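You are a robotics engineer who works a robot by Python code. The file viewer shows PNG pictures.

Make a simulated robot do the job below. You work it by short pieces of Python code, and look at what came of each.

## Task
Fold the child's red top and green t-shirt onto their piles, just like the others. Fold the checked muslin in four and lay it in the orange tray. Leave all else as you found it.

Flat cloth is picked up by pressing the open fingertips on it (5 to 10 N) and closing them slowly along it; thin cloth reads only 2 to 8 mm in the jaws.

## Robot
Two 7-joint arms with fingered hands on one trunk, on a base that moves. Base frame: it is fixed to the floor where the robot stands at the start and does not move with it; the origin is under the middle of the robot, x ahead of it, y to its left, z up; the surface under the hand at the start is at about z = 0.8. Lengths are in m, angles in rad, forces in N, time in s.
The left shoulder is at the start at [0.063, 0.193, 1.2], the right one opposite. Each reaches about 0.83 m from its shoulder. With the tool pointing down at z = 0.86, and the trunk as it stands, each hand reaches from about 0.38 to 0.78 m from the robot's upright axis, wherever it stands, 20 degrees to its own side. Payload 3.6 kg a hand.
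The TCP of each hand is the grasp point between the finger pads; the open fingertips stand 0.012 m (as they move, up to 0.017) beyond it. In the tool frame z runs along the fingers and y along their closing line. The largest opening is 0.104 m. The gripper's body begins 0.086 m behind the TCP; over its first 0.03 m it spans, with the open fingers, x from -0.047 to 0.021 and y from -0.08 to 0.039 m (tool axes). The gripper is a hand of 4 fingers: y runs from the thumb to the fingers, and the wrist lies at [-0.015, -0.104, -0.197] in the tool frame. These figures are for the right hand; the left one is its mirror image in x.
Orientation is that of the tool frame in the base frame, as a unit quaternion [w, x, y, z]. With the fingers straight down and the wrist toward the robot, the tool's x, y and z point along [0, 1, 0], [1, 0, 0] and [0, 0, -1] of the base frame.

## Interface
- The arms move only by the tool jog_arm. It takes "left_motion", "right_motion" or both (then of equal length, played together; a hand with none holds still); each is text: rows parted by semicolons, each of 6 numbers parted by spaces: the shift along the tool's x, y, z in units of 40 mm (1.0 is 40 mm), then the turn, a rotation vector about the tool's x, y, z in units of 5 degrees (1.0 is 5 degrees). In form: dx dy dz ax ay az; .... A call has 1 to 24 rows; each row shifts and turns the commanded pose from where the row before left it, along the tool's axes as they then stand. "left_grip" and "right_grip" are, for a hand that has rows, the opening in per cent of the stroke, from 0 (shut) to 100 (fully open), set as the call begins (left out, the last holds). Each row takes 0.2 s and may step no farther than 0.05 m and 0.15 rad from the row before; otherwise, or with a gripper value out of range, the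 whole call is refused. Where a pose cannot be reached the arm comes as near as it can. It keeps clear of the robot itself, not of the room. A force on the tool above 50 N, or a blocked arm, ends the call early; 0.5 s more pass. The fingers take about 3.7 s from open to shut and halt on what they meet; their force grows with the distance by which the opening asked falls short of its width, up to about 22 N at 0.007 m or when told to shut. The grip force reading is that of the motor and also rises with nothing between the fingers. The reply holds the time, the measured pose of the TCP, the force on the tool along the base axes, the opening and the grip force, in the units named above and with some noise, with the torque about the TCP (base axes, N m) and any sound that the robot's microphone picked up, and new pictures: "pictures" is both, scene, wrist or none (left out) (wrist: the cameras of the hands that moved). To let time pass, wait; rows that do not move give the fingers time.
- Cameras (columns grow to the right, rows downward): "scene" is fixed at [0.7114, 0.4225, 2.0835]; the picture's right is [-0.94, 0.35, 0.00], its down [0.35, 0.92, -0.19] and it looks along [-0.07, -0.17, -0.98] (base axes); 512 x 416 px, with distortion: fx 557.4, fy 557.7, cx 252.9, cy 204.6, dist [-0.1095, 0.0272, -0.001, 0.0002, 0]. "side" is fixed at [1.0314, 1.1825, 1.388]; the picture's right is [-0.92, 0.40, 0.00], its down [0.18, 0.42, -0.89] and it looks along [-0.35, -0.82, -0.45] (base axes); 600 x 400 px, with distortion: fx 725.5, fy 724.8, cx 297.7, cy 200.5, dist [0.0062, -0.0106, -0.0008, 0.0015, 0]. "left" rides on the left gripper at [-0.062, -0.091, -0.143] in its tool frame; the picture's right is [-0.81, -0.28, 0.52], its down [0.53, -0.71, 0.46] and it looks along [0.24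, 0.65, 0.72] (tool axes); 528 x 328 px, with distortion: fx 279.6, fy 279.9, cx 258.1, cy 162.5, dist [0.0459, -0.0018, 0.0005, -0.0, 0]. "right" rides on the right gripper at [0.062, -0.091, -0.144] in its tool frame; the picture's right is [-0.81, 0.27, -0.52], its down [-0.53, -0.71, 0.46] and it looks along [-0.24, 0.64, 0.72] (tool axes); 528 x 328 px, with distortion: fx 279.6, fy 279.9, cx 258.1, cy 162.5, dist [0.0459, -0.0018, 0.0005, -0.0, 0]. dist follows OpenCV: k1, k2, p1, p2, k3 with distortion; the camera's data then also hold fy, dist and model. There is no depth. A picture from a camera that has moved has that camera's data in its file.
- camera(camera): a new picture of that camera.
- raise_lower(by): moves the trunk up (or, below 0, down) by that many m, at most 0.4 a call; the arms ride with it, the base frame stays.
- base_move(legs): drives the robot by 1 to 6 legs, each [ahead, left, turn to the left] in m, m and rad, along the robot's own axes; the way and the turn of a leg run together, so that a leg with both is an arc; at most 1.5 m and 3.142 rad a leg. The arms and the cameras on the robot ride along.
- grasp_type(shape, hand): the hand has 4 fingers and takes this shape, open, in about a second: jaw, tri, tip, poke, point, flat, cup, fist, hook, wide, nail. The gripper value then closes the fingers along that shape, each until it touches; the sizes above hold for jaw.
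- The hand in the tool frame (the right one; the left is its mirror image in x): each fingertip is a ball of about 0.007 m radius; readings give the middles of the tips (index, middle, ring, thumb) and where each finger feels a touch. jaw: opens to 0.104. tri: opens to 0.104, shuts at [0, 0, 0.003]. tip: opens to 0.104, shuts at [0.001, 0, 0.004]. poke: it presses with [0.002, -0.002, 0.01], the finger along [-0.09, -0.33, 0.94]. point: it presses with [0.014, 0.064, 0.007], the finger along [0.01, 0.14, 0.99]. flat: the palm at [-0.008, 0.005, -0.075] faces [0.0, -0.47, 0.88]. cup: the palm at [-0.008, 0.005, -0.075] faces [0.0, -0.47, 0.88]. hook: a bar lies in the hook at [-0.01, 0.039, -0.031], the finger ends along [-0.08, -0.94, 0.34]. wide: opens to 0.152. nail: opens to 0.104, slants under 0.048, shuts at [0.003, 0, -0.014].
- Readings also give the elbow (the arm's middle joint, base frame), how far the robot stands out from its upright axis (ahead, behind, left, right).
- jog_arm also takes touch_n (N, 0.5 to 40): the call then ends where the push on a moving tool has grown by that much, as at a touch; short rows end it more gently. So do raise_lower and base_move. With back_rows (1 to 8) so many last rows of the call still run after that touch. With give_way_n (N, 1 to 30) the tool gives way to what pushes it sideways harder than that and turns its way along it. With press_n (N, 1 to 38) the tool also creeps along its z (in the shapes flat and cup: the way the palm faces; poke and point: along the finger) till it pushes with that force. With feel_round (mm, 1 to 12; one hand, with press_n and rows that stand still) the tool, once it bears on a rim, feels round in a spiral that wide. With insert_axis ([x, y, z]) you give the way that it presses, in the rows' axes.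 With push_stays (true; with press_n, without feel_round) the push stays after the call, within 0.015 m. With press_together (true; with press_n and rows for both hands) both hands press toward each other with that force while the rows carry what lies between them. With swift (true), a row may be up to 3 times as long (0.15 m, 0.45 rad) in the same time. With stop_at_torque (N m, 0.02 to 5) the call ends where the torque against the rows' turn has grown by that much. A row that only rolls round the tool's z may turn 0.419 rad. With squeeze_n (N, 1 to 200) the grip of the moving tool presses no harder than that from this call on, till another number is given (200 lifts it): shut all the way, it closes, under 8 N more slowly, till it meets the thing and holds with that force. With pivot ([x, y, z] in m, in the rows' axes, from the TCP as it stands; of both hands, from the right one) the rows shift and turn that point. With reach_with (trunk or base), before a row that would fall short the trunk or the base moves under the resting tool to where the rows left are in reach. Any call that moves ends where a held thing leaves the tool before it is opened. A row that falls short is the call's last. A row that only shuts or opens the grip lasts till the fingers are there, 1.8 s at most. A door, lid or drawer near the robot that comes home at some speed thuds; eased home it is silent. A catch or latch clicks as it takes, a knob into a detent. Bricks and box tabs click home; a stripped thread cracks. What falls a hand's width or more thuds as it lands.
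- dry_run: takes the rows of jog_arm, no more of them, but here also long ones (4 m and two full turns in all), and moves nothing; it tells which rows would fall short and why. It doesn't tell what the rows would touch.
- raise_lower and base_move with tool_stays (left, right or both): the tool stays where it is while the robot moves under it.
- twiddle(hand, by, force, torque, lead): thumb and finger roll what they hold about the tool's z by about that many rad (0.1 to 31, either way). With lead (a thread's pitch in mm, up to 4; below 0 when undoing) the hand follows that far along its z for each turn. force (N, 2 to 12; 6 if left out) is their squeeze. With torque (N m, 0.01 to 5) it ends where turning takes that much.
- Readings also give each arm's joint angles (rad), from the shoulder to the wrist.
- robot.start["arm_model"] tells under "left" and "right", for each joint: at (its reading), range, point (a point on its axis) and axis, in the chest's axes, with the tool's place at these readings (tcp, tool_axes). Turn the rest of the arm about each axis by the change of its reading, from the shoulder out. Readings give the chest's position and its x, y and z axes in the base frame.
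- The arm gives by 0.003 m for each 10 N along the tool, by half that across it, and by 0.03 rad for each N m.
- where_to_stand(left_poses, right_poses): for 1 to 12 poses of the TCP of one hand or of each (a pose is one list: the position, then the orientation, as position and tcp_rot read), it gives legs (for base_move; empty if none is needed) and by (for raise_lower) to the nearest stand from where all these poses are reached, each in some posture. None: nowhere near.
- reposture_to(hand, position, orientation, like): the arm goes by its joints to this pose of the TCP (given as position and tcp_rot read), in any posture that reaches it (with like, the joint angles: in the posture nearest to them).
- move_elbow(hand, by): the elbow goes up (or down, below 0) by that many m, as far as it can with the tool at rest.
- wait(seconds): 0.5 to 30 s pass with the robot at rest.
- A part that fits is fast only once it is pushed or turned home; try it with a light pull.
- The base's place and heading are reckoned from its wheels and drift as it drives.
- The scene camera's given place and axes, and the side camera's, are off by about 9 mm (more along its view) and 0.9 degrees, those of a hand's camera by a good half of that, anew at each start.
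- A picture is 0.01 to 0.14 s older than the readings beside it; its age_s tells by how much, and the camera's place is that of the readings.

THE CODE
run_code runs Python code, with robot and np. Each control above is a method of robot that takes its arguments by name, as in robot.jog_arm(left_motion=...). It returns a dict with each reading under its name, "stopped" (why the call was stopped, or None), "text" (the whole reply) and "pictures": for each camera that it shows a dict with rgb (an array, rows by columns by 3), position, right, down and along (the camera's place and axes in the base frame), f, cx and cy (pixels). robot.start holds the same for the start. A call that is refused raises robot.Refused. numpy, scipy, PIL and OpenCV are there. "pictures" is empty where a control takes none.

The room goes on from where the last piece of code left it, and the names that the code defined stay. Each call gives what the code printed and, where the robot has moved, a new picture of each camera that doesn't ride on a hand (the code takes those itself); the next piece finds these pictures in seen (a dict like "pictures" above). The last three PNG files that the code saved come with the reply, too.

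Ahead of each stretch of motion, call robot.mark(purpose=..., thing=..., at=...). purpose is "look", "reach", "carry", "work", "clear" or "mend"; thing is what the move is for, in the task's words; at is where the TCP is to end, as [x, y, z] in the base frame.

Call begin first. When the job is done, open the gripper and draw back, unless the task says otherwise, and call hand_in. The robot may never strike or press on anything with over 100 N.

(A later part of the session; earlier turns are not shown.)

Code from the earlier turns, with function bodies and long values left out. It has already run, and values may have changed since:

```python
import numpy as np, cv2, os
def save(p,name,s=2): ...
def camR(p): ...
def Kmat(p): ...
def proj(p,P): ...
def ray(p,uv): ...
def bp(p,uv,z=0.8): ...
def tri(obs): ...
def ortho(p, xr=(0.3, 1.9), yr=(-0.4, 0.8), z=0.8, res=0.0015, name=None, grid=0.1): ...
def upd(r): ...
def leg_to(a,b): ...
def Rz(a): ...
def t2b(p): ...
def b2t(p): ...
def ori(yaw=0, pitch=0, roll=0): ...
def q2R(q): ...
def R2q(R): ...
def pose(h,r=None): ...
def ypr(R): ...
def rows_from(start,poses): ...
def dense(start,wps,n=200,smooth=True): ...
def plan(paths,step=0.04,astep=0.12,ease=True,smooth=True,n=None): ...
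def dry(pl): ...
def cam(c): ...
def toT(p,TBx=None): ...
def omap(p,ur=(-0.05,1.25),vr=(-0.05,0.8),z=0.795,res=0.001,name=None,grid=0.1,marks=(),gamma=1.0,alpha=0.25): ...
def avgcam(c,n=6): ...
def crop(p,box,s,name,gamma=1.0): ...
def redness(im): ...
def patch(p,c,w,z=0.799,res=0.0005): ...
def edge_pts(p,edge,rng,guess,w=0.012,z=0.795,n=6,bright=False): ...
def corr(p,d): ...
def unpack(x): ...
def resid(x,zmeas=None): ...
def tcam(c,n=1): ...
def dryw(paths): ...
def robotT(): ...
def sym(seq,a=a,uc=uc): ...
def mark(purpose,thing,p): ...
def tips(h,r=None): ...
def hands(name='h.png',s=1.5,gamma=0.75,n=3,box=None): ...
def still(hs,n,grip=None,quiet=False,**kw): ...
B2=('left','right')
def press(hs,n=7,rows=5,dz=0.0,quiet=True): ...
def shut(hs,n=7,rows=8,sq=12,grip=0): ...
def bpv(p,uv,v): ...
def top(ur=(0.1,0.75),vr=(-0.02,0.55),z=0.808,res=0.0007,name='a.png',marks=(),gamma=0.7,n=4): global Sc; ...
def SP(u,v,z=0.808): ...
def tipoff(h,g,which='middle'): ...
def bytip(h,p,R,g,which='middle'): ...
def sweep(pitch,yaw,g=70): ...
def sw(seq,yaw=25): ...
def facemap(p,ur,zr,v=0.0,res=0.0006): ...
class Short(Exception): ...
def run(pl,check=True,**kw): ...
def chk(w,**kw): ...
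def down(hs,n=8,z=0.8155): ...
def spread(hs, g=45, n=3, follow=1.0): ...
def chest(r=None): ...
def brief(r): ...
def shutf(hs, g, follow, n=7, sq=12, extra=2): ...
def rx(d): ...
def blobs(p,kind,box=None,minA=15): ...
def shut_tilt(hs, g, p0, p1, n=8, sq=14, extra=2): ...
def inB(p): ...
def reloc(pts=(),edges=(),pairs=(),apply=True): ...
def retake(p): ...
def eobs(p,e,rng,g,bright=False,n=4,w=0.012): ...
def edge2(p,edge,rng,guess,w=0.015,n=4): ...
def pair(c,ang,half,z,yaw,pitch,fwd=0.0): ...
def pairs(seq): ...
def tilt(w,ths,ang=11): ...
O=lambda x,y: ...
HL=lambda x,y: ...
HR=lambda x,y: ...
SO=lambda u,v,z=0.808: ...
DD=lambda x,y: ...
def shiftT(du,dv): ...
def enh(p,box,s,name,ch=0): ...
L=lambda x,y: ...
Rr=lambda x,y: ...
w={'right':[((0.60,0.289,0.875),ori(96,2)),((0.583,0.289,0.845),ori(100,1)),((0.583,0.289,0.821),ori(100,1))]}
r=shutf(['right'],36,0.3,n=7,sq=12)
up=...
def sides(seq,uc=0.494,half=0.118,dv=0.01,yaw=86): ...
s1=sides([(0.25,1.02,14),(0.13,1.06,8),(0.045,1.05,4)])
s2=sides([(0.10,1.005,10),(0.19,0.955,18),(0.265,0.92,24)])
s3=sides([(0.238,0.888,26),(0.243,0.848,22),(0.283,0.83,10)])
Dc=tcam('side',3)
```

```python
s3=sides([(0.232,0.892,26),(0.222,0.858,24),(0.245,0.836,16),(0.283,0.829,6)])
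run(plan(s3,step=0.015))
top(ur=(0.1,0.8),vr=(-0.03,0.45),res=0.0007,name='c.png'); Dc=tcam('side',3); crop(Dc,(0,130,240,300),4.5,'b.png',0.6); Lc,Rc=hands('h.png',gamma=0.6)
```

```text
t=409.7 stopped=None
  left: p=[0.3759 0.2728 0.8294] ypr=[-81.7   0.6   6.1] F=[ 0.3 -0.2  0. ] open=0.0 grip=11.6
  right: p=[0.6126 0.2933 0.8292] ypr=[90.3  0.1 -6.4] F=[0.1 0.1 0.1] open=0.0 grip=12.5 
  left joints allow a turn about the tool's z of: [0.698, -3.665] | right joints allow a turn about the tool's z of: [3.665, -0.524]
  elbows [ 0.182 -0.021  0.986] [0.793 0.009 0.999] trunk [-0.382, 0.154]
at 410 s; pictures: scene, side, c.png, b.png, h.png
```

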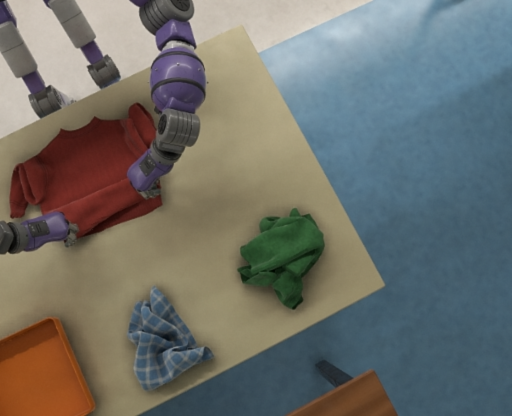

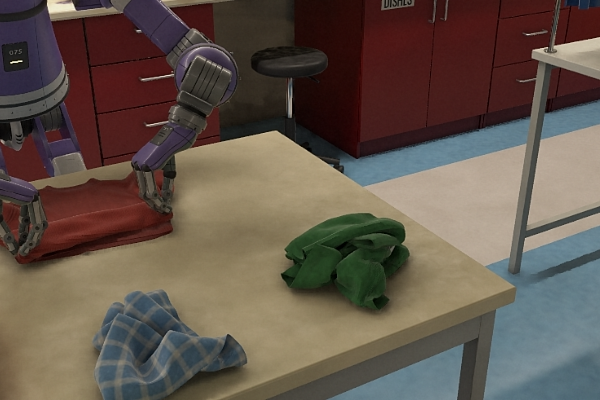

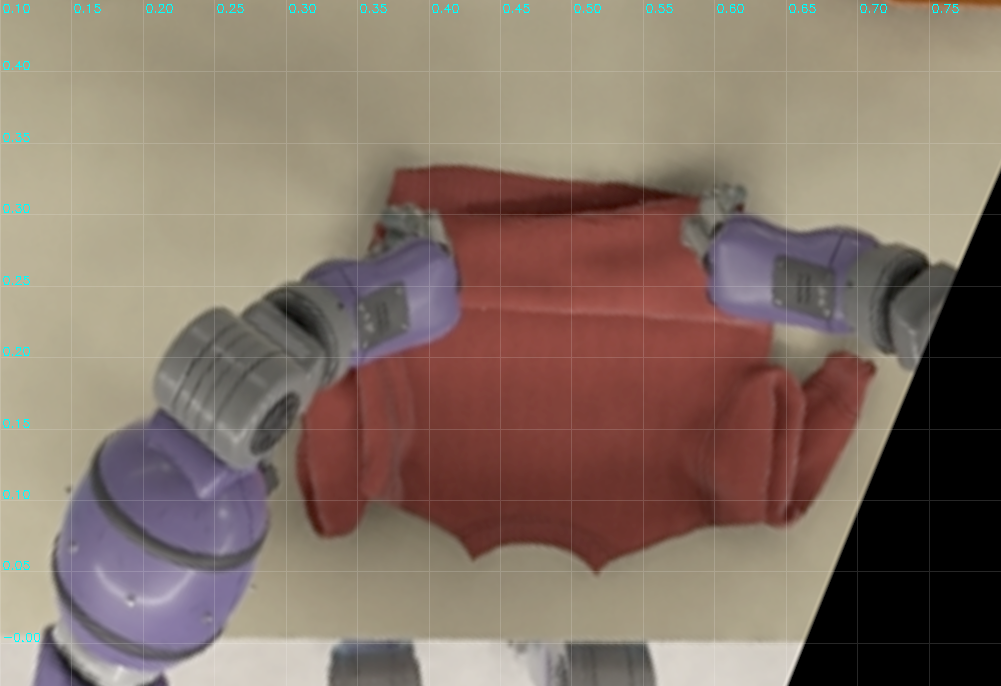

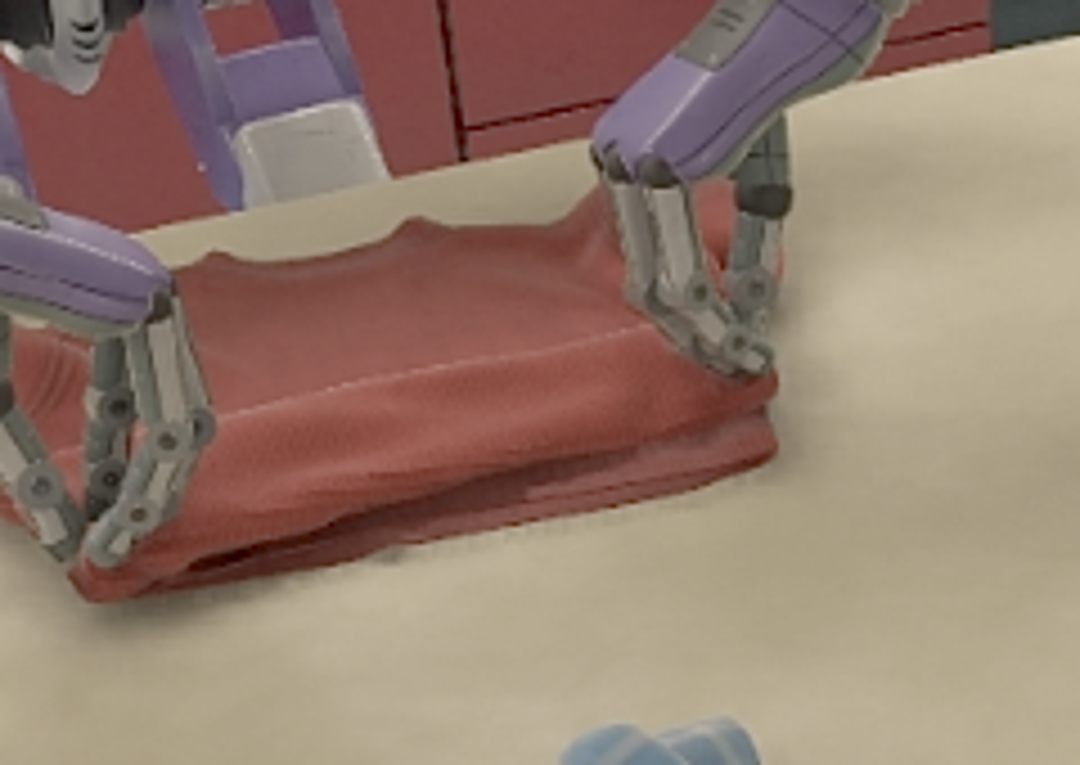

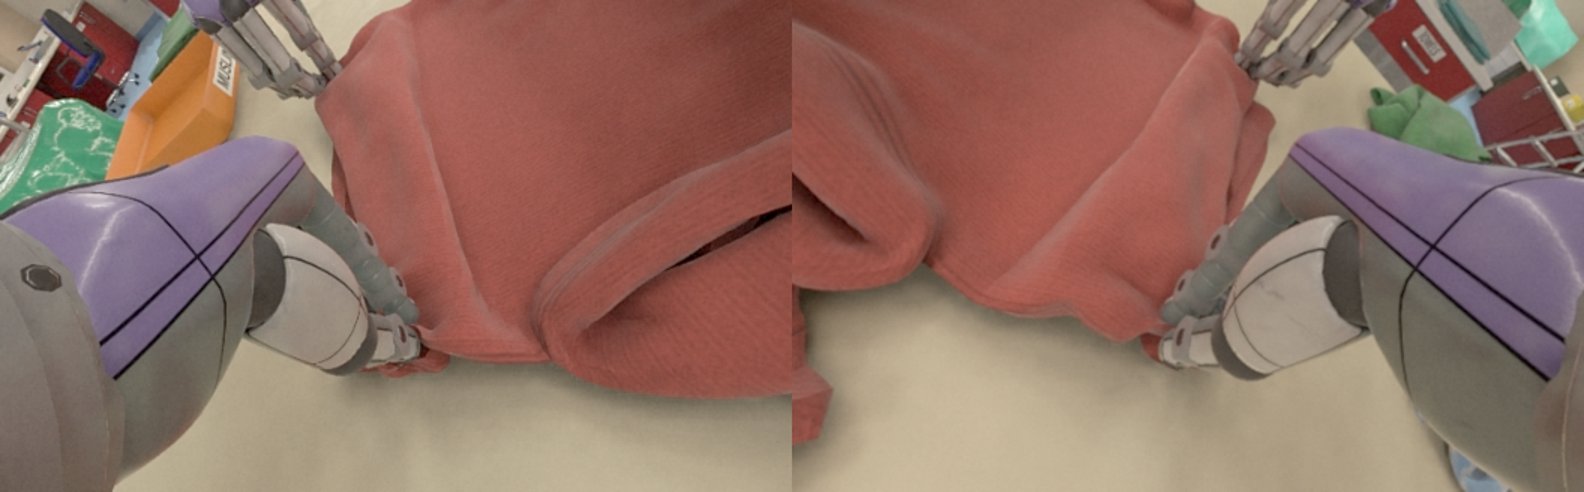

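```python
w={'left':[((0.376,0.255,0.852),rx(6)*ori(-82)),((0.376,0.232,0.836),rx(4)*ori(-82))],'right':[((0.612,0.265,0.852),rx(6)*ori(88)),((0.612,0.234,0.836),rx(4)*ori(86))]}
mark('mend','red top',w['right'][-1][0])
run(plan(w,step=0.014),quiet=True)
mark('clear','red top',(0.65,0.28,0.88))
pl={}
for h in B2:
    p,R=pose(h); y=R.apply([0,1,0]); y[2]=0
    pl[h]=[(p-y*0.006*i/5,R) for i in range(1,6)]
run(pl,grip={'left':30,'right':30},quiet=True)
w={'left':[((0.366,0.236,0.87),ori(-82,2)),((0.335,0.285,0.88),ori(-80,2))],'right':[((0.622,0.238,0.87),ori(86,2)),((0.66,0.275,0.88),ori(82,2))]}
run(plan(w,step=0.025),grip={'left':34,'right':34})
top(ur=(0.2,0.75),vr=(0.0,0.42),res=0.0006,name='c.png'); Dc=tcam('side',3); crop(Dc,(0,130,240,300),4.5,'b.png',0.6); Lc,Rc=hands('h.png',gamma=0.6)
```

```text
t=414.6 stopped=None
  left: p=[0.3358 0.285  0.8799] ypr=[-80.3   2.1  -0.1] F=[ 0.2 -0.  -0.1] open=0.0343 grip=0.1
  right: p=[0.6591 0.2744 0.8797] ypr=[81.8  2.3  0.4] F=[0.2 0.7 0.1] open=0.0359 grip=0.1 
  left joints allow a turn about the tool's z of: [0.524, -2.443] | right joints allow a turn about the tool's z of: [3.84, -0.698]
  elbows [ 0.18  -0.001  1.024] [ 0.83  -0.002  1.011] trunk [-0.382, 0.154]
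at 415 s; pictures: scene, side, c.png, b.png, h.png
```

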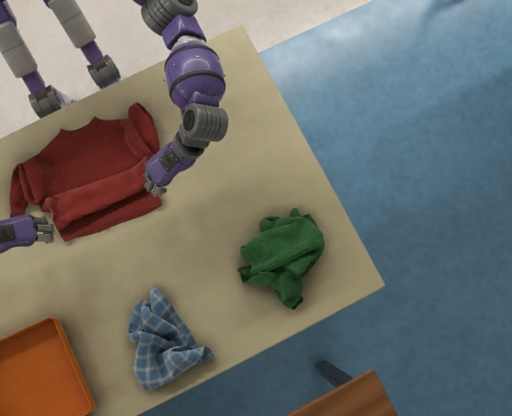

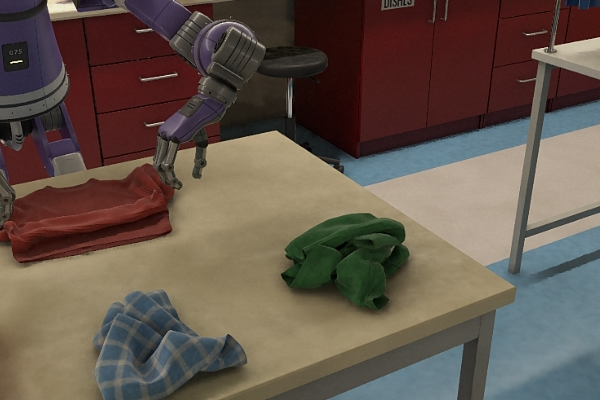

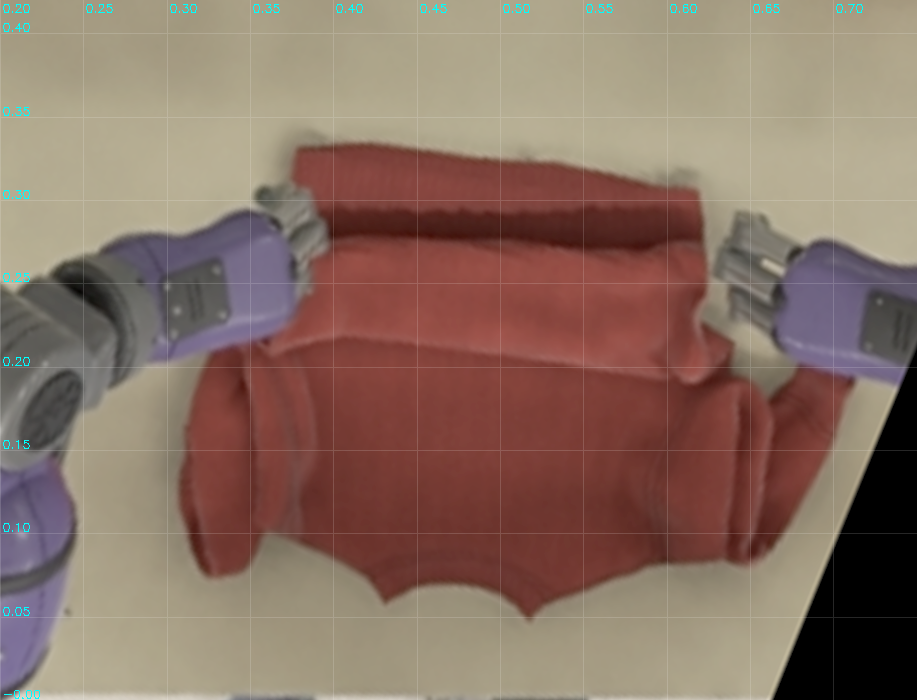

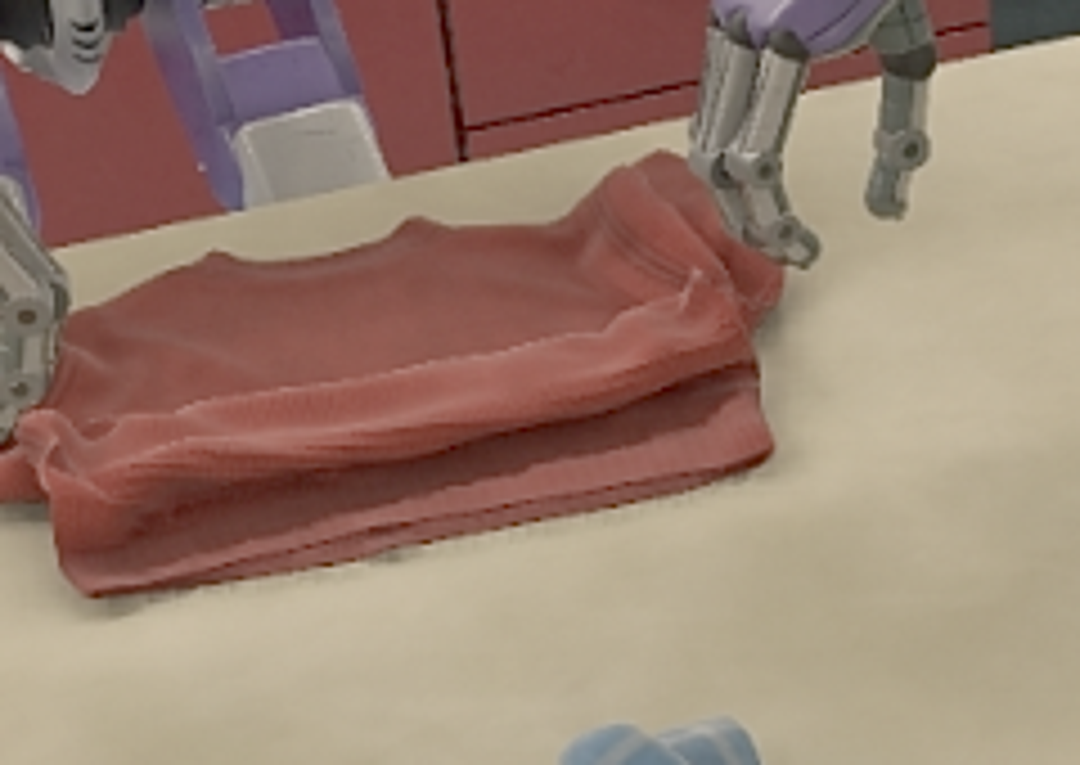

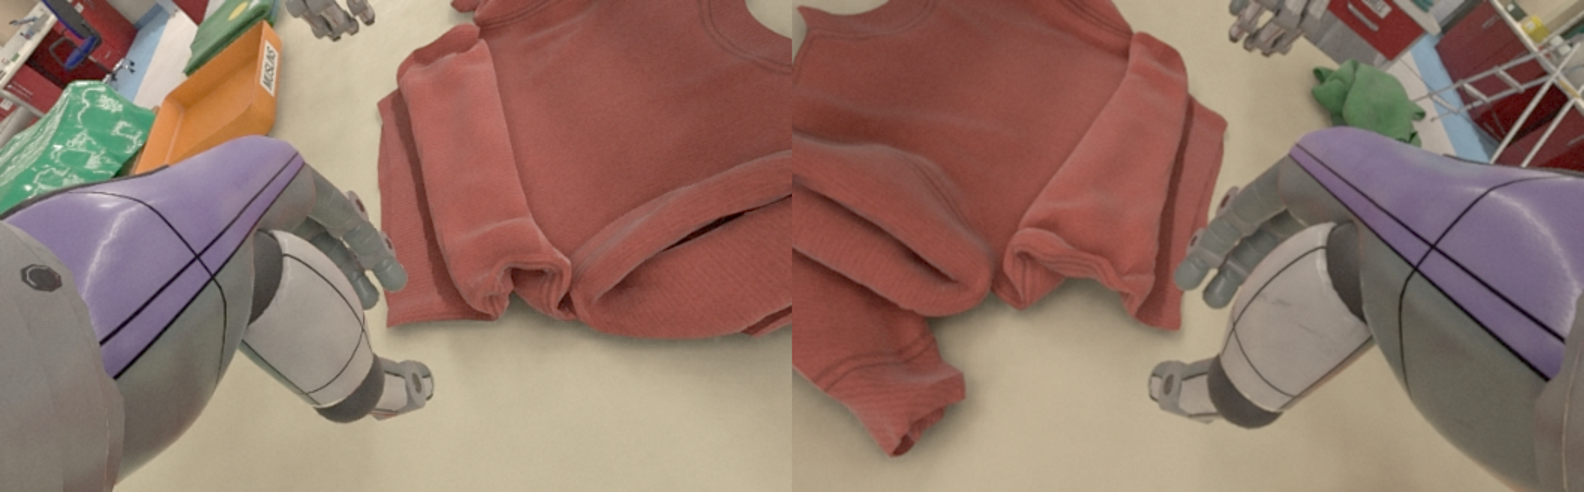

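```python
fa=-5.5; N0=np.array([0.474,0.055,0]); ex=np.array([np.cos(np.radians(fa)),np.sin(np.radians(fa)),0]); ey=np.array([-ex[1],ex[0],0])
def G(x,y,z): return N0+x*ex+y*ey+np.array([0,0,z])
print(G(-0.11,0.345,0.83),G(0.11,0.345,0.83),G(0,0.36,0.8))
def sym2(seq): return {'left':[(G(-x,y,z),ori(-yaw+fa,p)) for x,y,z,yaw,p in seq],'right':[(G(x,y,z),ori(yaw+fa,p)) for x,y,z,yaw,p in seq]}
a={'left':[((0.379,0.312,0.85),ori(-84,1)),((0.379,0.312,0.821),ori(-84,1))],'right':[((0.616,0.291,0.85),ori(82,1)),((0.616,0.291,0.821),ori(82,1))]}
for yaw in (80,72,65):
    b=sym2([(0.107,0.29,0.84,80,2),(0.109,0.345,0.83,yaw,3),(0.085,0.345,0.858,yaw,6),(0.055,0.345,0.858,yaw,10),(0.036,0.345,0.832,yaw,12)])
    print(yaw,chk({h:a[h]+b[h] for h in B2}))
```

```text
[0.3976 0.409  0.83  ] [0.6166 0.3879 0.83  ] [0.5085 0.4133 0.8   ]
80 left hand would fall short: row 4, 5, 6 (row 4: the arm is stretched; short by 0.022 m and 0.017 rad; no clear posture reaches the last pose from here; it does with the b | right hand would fall short: row 6, 9 (row 6: the arm is stretched; short by 0.027 m and 0.017 rad; the last pose is in reach with the trunk moved by -0.1 m; with reach_w
72 left hand would fall short: row 4, 5, 6 (row 4: the arm is stretched; short by 0.024 m and 0.017 rad; the last pose is in reach with the trunk moved by -0.25 m; with reac | right hand would fall short: row 6 (row 6: the arm is stretched; short by 0.016 m and 0.052 rad; the last pose is in reach with the trunk moved by -0.05 m; with reach_wit
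65 left hand would fall short: row 4, 5, 6 (row 4: the arm is stretched; short by 0.019 m and 0.017 rad; the last pose is in reach with the trunk moved by -0.15 m; with reac
at 415 s; pictures: scene, side
```

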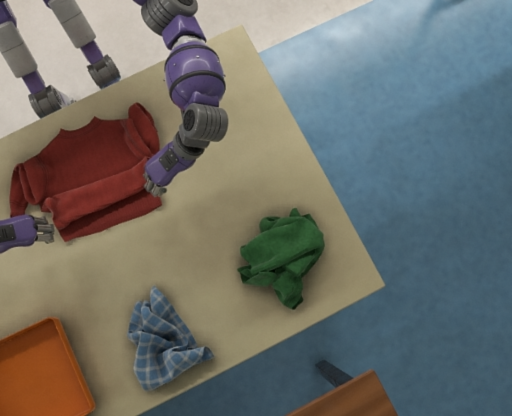

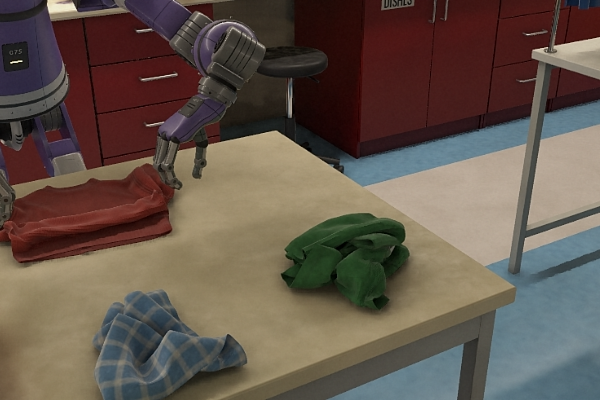

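```python
def sym2(seq): return {'left':[(G(-x,y,z),rx(t)*ori(-yaw+fa,p)) for x,y,z,yaw,p,t in seq],'right':[(G(x,y,z),rx(t)*ori(yaw+fa,p)) for x,y,z,yaw,p,t in seq]}
b1=sym2([(0.107,0.285,0.836,80,2,6),(0.109,0.342,0.83,76,3,15)]); b2=sym2([(0.088,0.342,0.858,76,6,15),(0.056,0.342,0.858,76,10,15),(0.036,0.342,0.832,76,12,15)])
t=chk({h:a[h]+b1[h]+b2[h] for h in B2}); print(t)
assert 'short' not in t
mark('reach','red top',(0.616,0.291,0.814))
run(plan(a,step=0.022),grip={'left':30,'right':30},quiet=True)
down(B2,7,0.8145); r=shutf(B2,30,0.8,n=7,sq=12)
assert min(r['left_grip_force'],r['right_grip_force'])>8
mark('work','red top',b1['right'][-1][0])
run(plan(b1,step=0.016))
top(ur=(0.2,0.75),vr=(0.0,0.46),res=0.0006,name='c.png'); Dc=tcam('side',3); crop(Dc,(0,130,240,300),4.5,'b.png',0.6); Lc,Rc=hands('h.png',gamma=0.6)
```

```text
left hand would fall short: row 5, 6 (row 5: the arm is stretched; short by 0.037 m and 0.087 rad; the last pose is in reach with the trunk moved by -0.1 m; with reach_wi
Traceback (most recent call last):
  File "code138", line 4, in <module>
    assert 'short' not in t
           ^^^^^^^^^^^^^^^^
AssertionError
at 415 s; pictures: scene, side
```

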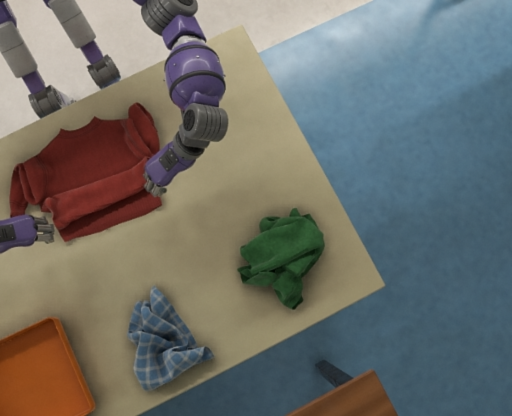

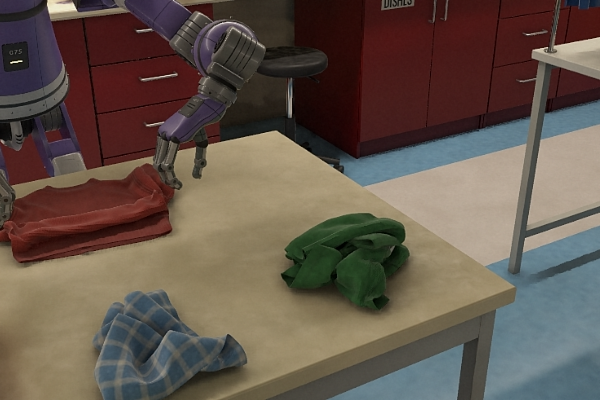

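```python
def swd(h,p,R):
    s=1 if h=='right' else -1; wr=np.array(p)+R.apply([-0.015*s,-0.104,-0.197]); return round(float(np.linalg.norm(wr-chest()[2][h])),3)
mark('reach','red top',(0.616,0.291,0.814))
r=upd(robot.base_move(legs=[[0.06,0,0]],tool_stays='both')); brief(r); print(robotT())
b1=sym2([(0.107,0.285,0.836,80,2,3),(0.109,0.342,0.83,78,3,8)]); b2=sym2([(0.088,0.342,0.858,78,6,8),(0.056,0.342,0.858,78,10,8),(0.036,0.342,0.832,78,12,8)])
t=chk({h:a[h]+b1[h]+b2[h] for h in B2}); print(t,[swd('left',*q) for q in b1['left']+b2['left']])
assert 'short' not in t
run(plan(a,step=0.022),grip={'left':30,'right':30},quiet=True)
Lc,Rc=hands('h.png',gamma=0.6)
```

```text
t=416.7 stopped=None
  left: p=[0.3363 0.2836 0.8799] ypr=[-80.3   1.9   0. ] F=[ 0.2  0.2 -0.1] open=0.0343 grip=0.1
  right: p=[0.6609 0.2731 0.8796] ypr=[81.7  2.2  0.2] F=[0.2 0.9 0.1] open=0.0359 grip=0.1
  elbows [0.138 0.015 0.991] [0.871 0.011 0.993] trunk [-0.382, 0.154]
(array([ 0.4898, -0.2685]), np.float64(2.6421331315360277))
every row is in reach [0.561, 0.599, 0.592, 0.591, 0.596]
at 418 s; pictures: scene, side, h.png
```

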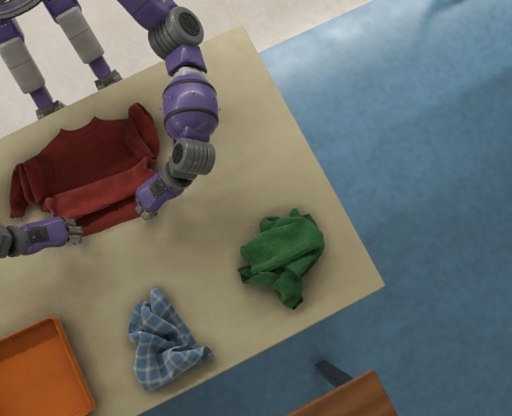

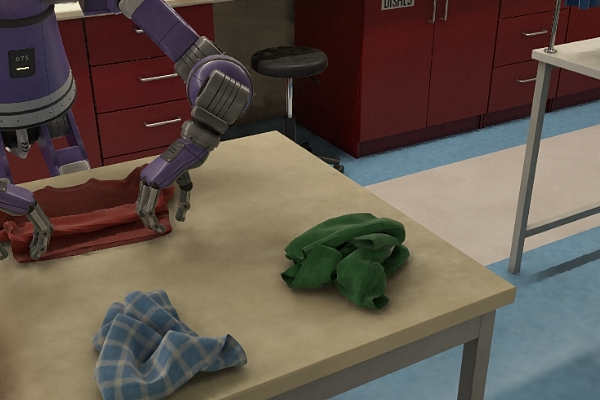

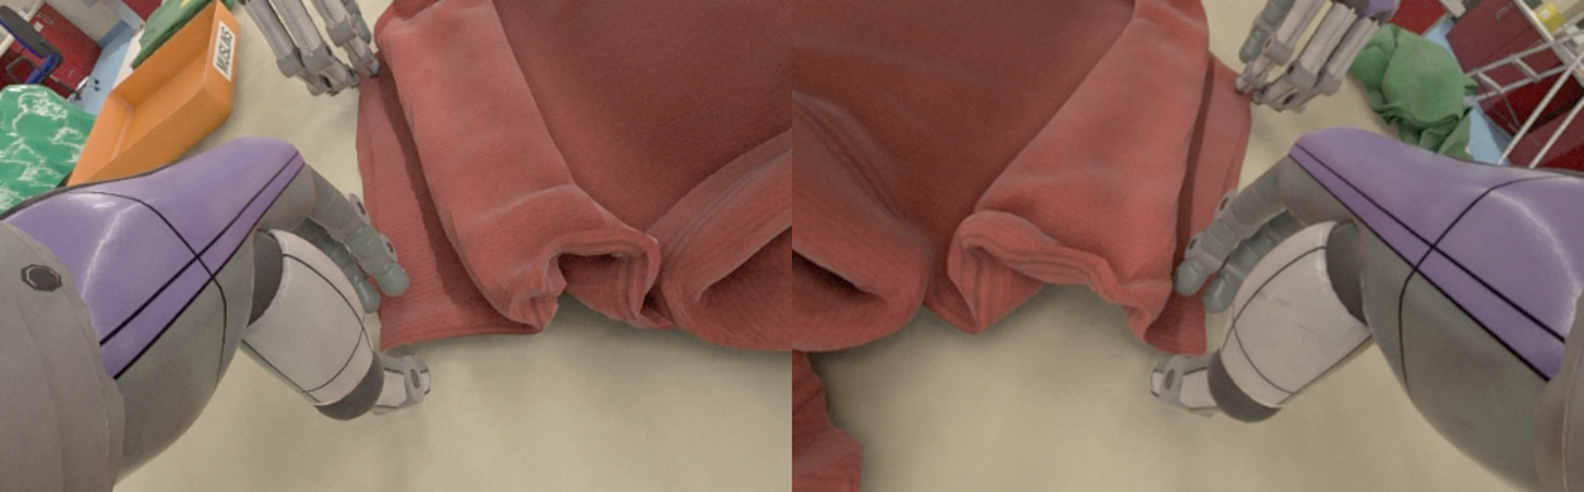

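```python
cl=bp(*HL(383,350),0.803); cr=bp(*HR(1206,356),0.803); print(cl,cr,tips('left'),tips('right'))
assert abs(cl[1]-0.332)<0.008 and abs(cr[1]-0.307)<0.008
down(B2,7,0.8145); r=shutf(B2,30,0.8,n=7,sq=12)
assert min(r['left_grip_force'],r['right_grip_force'])>8
b1=sym2([(0.107,0.285,0.836,80,2,3),(0.109,0.340,0.83,76,3,10)])
mark('work','red top',b1['right'][-1][0])
run(plan(b1,step=0.016))
top(ur=(0.2,0.75),vr=(0.0,0.46),res=0.0006,name='c.png'); Dc=tcam('side',3); crop(Dc,(0,130,240,300),4.5,'b.png',0.6); Lc,Rc=hands('h.png',gamma=0.6)
```

```text
[0.3795 0.3294 0.803 ] [0.6187 0.3117 0.803 ] [[0.4023 0.308  0.8175]
 [0.4001 0.325  0.8173]
 [0.3985 0.3407 0.8217]
 [0.3552 0.3101 0.8172]] [[0.5918 0.2884 0.8177]
 [0.5952 0.3048 0.8177]
 [0.5971 0.3222 0.8194]
 [0.6398 0.288  0.8171]]
press left p [0.3797 0.3123 0.8121] F [-0.5 -0.8  7. ] centre of load (tool) [-0.003 -0.001  0.   ] None
press right p [0.6154 0.2912 0.8132] F [1.8 0.3 7.7] centre of load (tool) [ 0.008  0.005 -0.001] None
shut left p [0.3924 0.3134 0.8129] open 0.0 grip 12.1 F [-0.1, -0.4, 8.3] tips [[-0.0065, 0.0041, 0.0048], [0.0111, 0.0027, 0.0045], [0.0267, -0.0007, 0.0002], [-0.0003, -0.0097, 0.0043]] None 
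shut right p [0.603  0.2929 0.8135] open 0.0 grip 11.7 F [1.6, 0.8, 6.3] tips [[0.0068, -0.0016, 0.0029], [-0.0104, 0.0022, 0.0043], [-0.0282, -0.0006, 0.0003], [-0.0009, -0.0073, 0.0034]] None 
t=424.1 stopped=None
  left: p=[0.3977 0.4032 0.8255] ypr=[-81.9   4.    9.9] F=[0.2 0.1 0.2] open=0.0 grip=11.3
  right: p=[0.6148 0.3825 0.8265] ypr=[71.5  5.8 -9. ] F=[-0.1  0.2  0.2] open=0.0 grip=11.8 
  left joints allow a turn about the tool's z of: [0.0, -2.967] | right joints allow a turn about the tool's z of: [3.316, -0.698]
  elbows [0.247 0.081 1.026] [0.801 0.05  0.98 ] trunk [-0.382, 0.154]
at 424 s; pictures: scene, side, c.png, b.png, h.png
```

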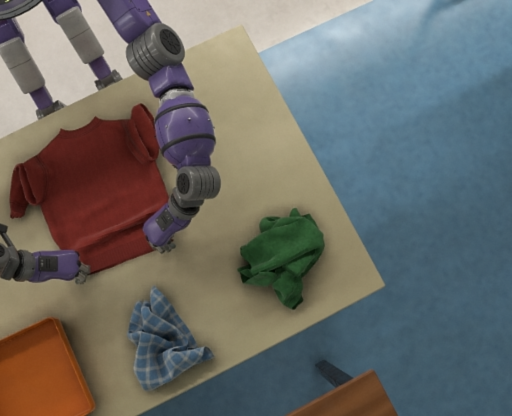

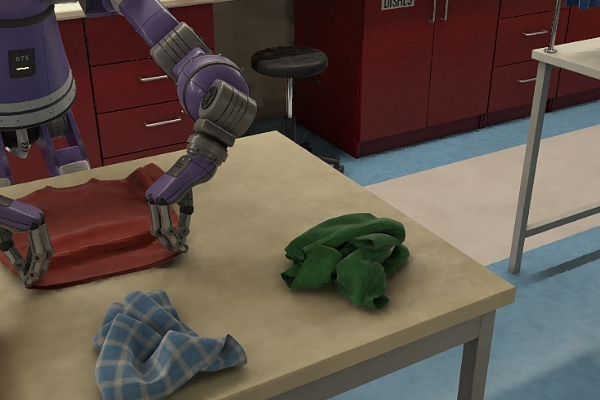

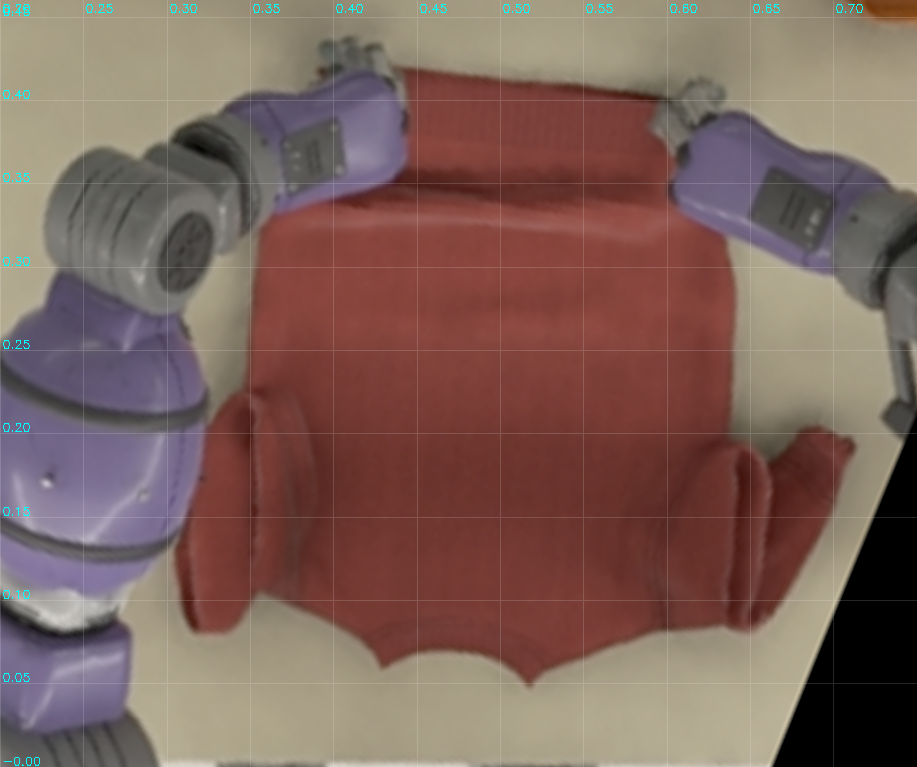

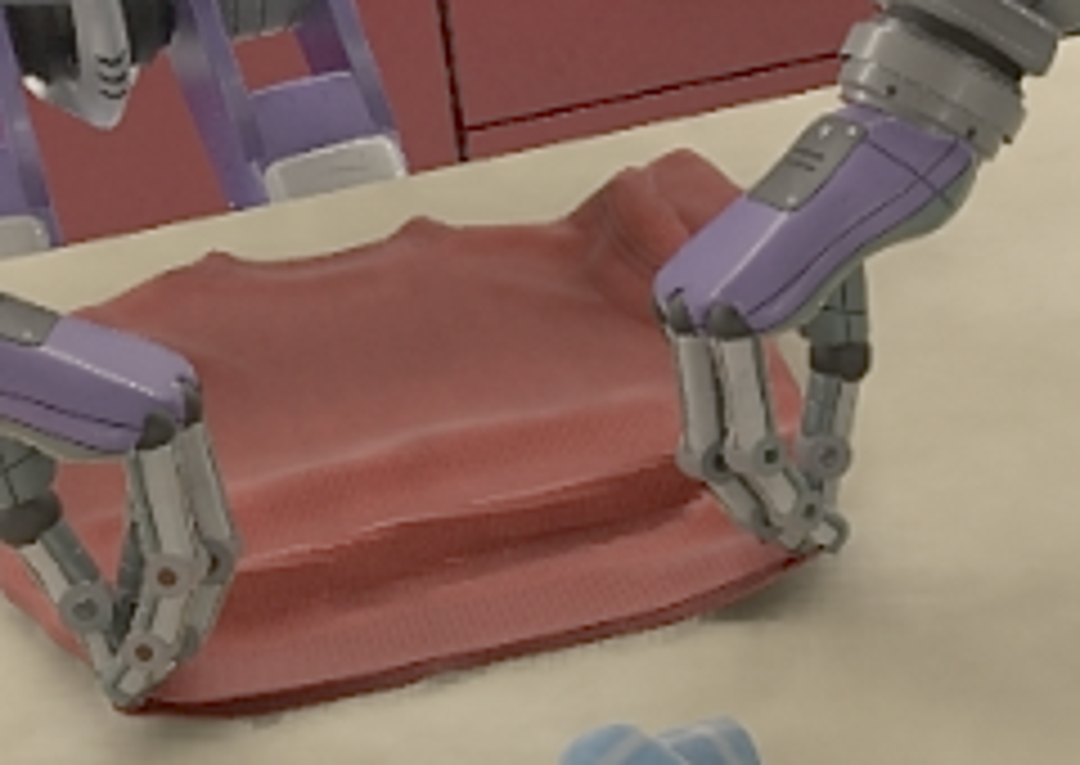

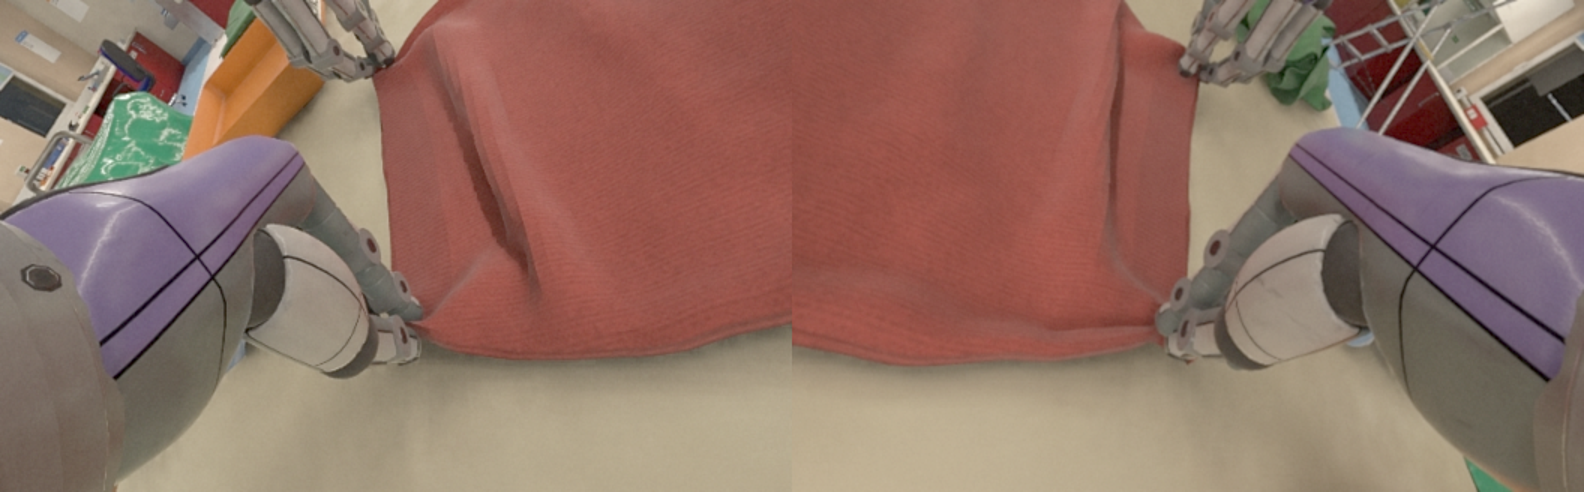

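```python
b2=sym2([(0.110,0.357,0.826,72,4,15),(0.094,0.355,0.856,72,6,14),(0.060,0.353,0.862,72,10,13),(0.039,0.353,0.834,72,12,13)])
t=chk(b2,step=0.012); print(t,[swd('left',*q) for q in b2['left']])
mark('work','red top',b2['right'][-1][0])
run(plan(b2,step=0.012))
top(ur=(0.2,0.75),vr=(0.0,0.46),res=0.0006,name='c.png'); Dc=tcam('side',3); crop(Dc,(0,130,240,310),4.5,'b.png',0.6); Lc,Rc=hands('h.png',gamma=0.6)
```

```text
every row is in reach [0.583, 0.576, 0.574, 0.58]
t=426.8 stopped=None
  left: p=[0.4685 0.4101 0.8339] ypr=[-80.4  14.5  13.1] F=[-0.5 -0.2  0.1] open=0.0 grip=11.8
  right: p=[0.5463 0.4031 0.8338] ypr=[ 69.5  17.1 -12.7] F=[ 0.7 -0.1  0.1] open=0.0 grip=12.1 
  left joints allow a turn about the tool's z of: [0.175, -2.793] | right joints allow a turn about the tool's z of: [3.142, -0.873]
  elbows [0.266 0.072 1.002] [0.771 0.048 0.959] trunk [-0.382, 0.154]
at 428 s; pictures: scene, side, c.png, b.png, h.png
```

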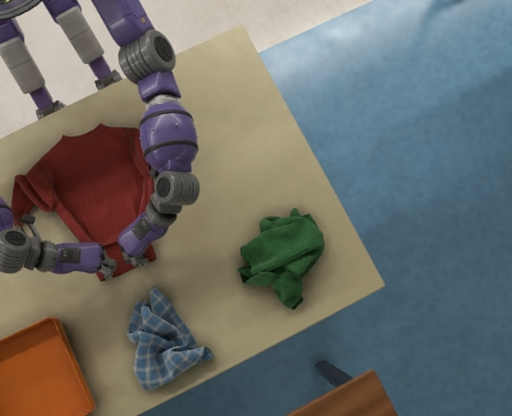

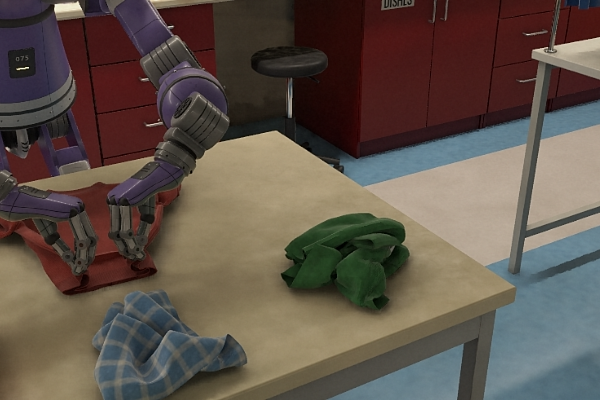

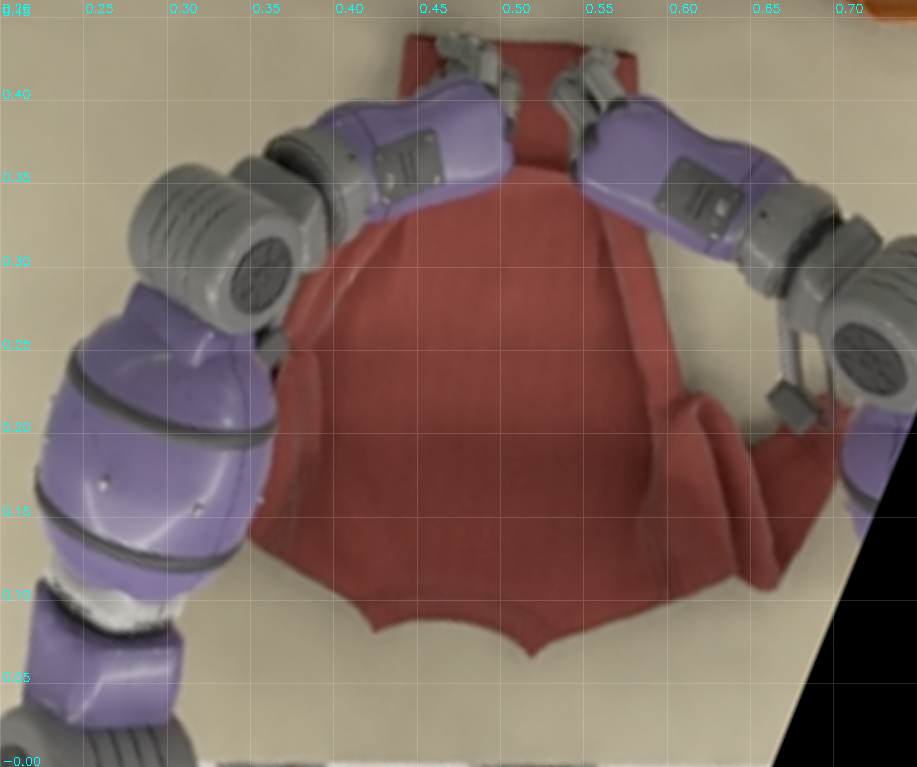

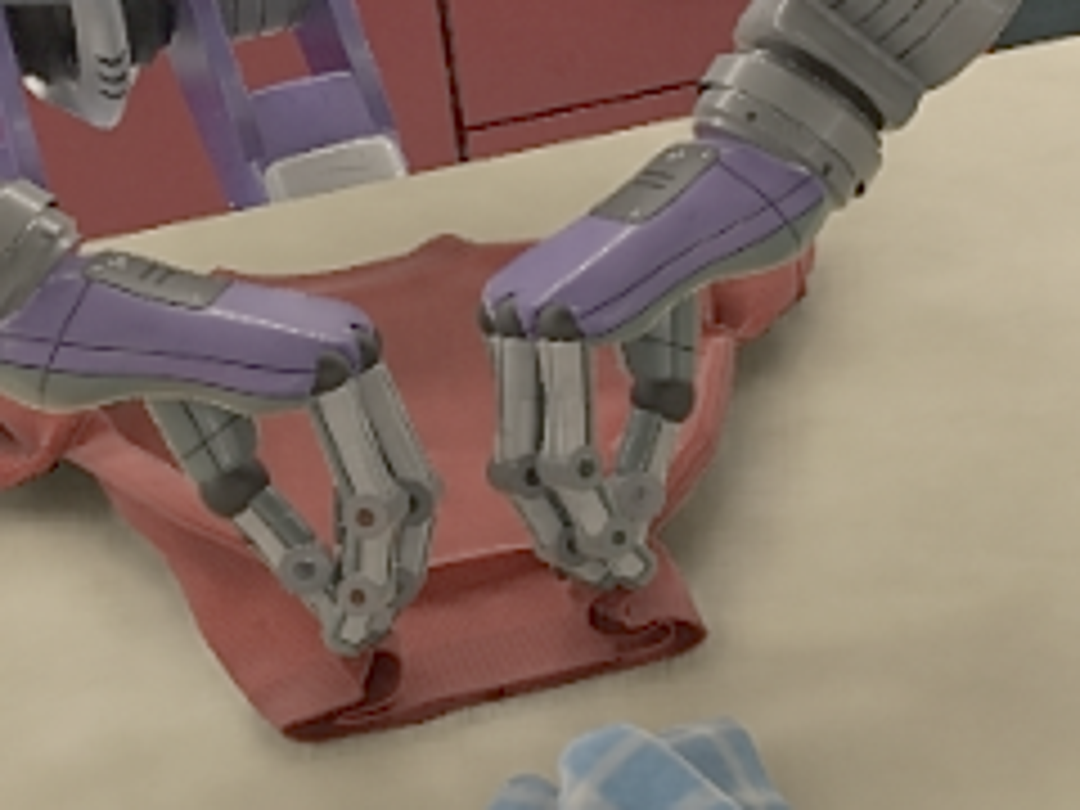

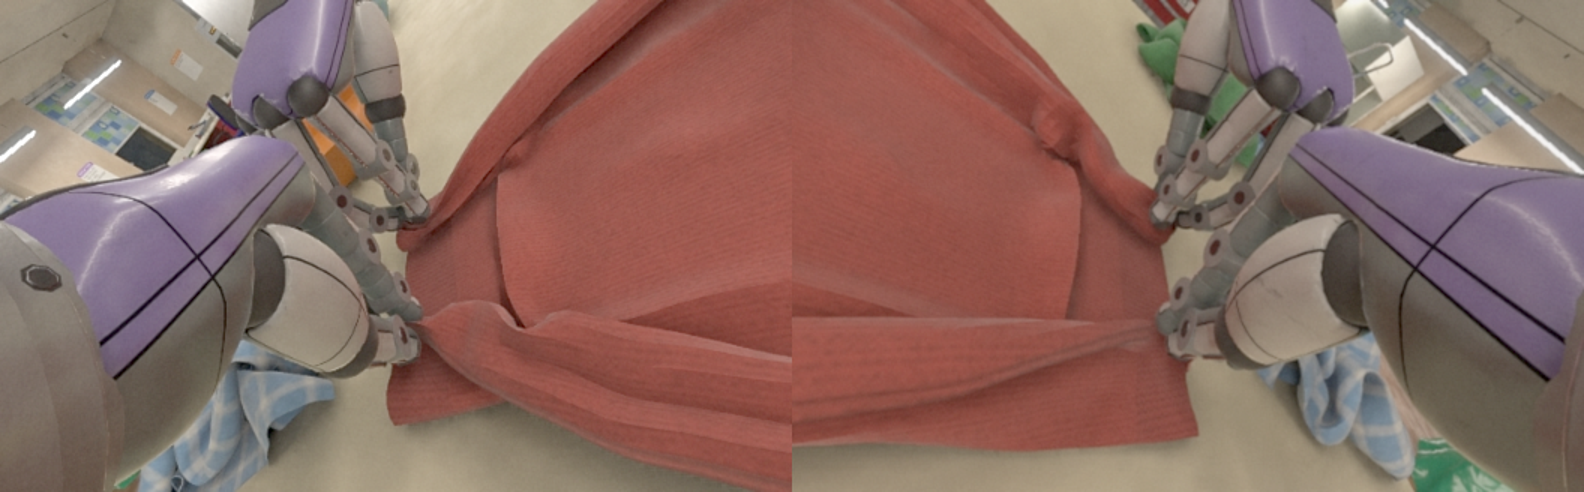

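```python
mark('clear','red top',(0.73,0.20,0.90))
pl={}
for h in B2:
    p,R=pose(h); y=R.apply([0,1,0]); y[2]=0
    pl[h]=[(p-y*0.007*i/5+np.array([0,0,-0.004*i/5]),R) for i in range(1,6)]
run(pl,grip={'left':20,'right':20},quiet=True)
pL,RL=pose('left'); pR,RR=pose('right')
w={'left':[(pL+[-0.006,-0.006,0.04],RL),((0.37,0.33,0.915),ori(-55,8)),((0.265,0.22,0.915),ori(-25,3))],'right':[(pR+[0.006,-0.006,0.04],RR),((0.64,0.31,0.915),ori(55,8)),((0.725,0.21,0.90),ori(45,3))]}
print(chk(w))
run(plan(w,step=0.035),grip={'left':44,'right':44})
top(ur=(0.2,0.75),vr=(0.0,0.46),res=0.0006,name='c.png'); Dc=tcam('side',3); crop(Dc,(0,130,260,310),4.2,'b.png',0.6); Lc,Rc=hands('h.png',gamma=0.6)
```

```text
every row is in reach
t=432.1 stopped=None
  left: p=[0.2638 0.2212 0.916 ] ypr=[-25.2   2.9  -0.3] F=[ 0.2  0.1 -0.1] open=0.0454 grip=0.1
  right: p=[0.7253 0.2102 0.9004] ypr=[45.2  2.7  0.1] F=[-0.1  0.5  0.2] open=0.0451 grip=0.1 
  left joints allow a turn about the tool's z of: [3.316, -1.047] | right joints allow a turn about the tool's z of: [1.396, -3.142]
  elbows [ 0.055 -0.093  0.982] [ 0.953 -0.102  1.015] trunk [-0.382, 0.154]
at 432 s; pictures: scene, side, c.png, b.png, h.png
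```

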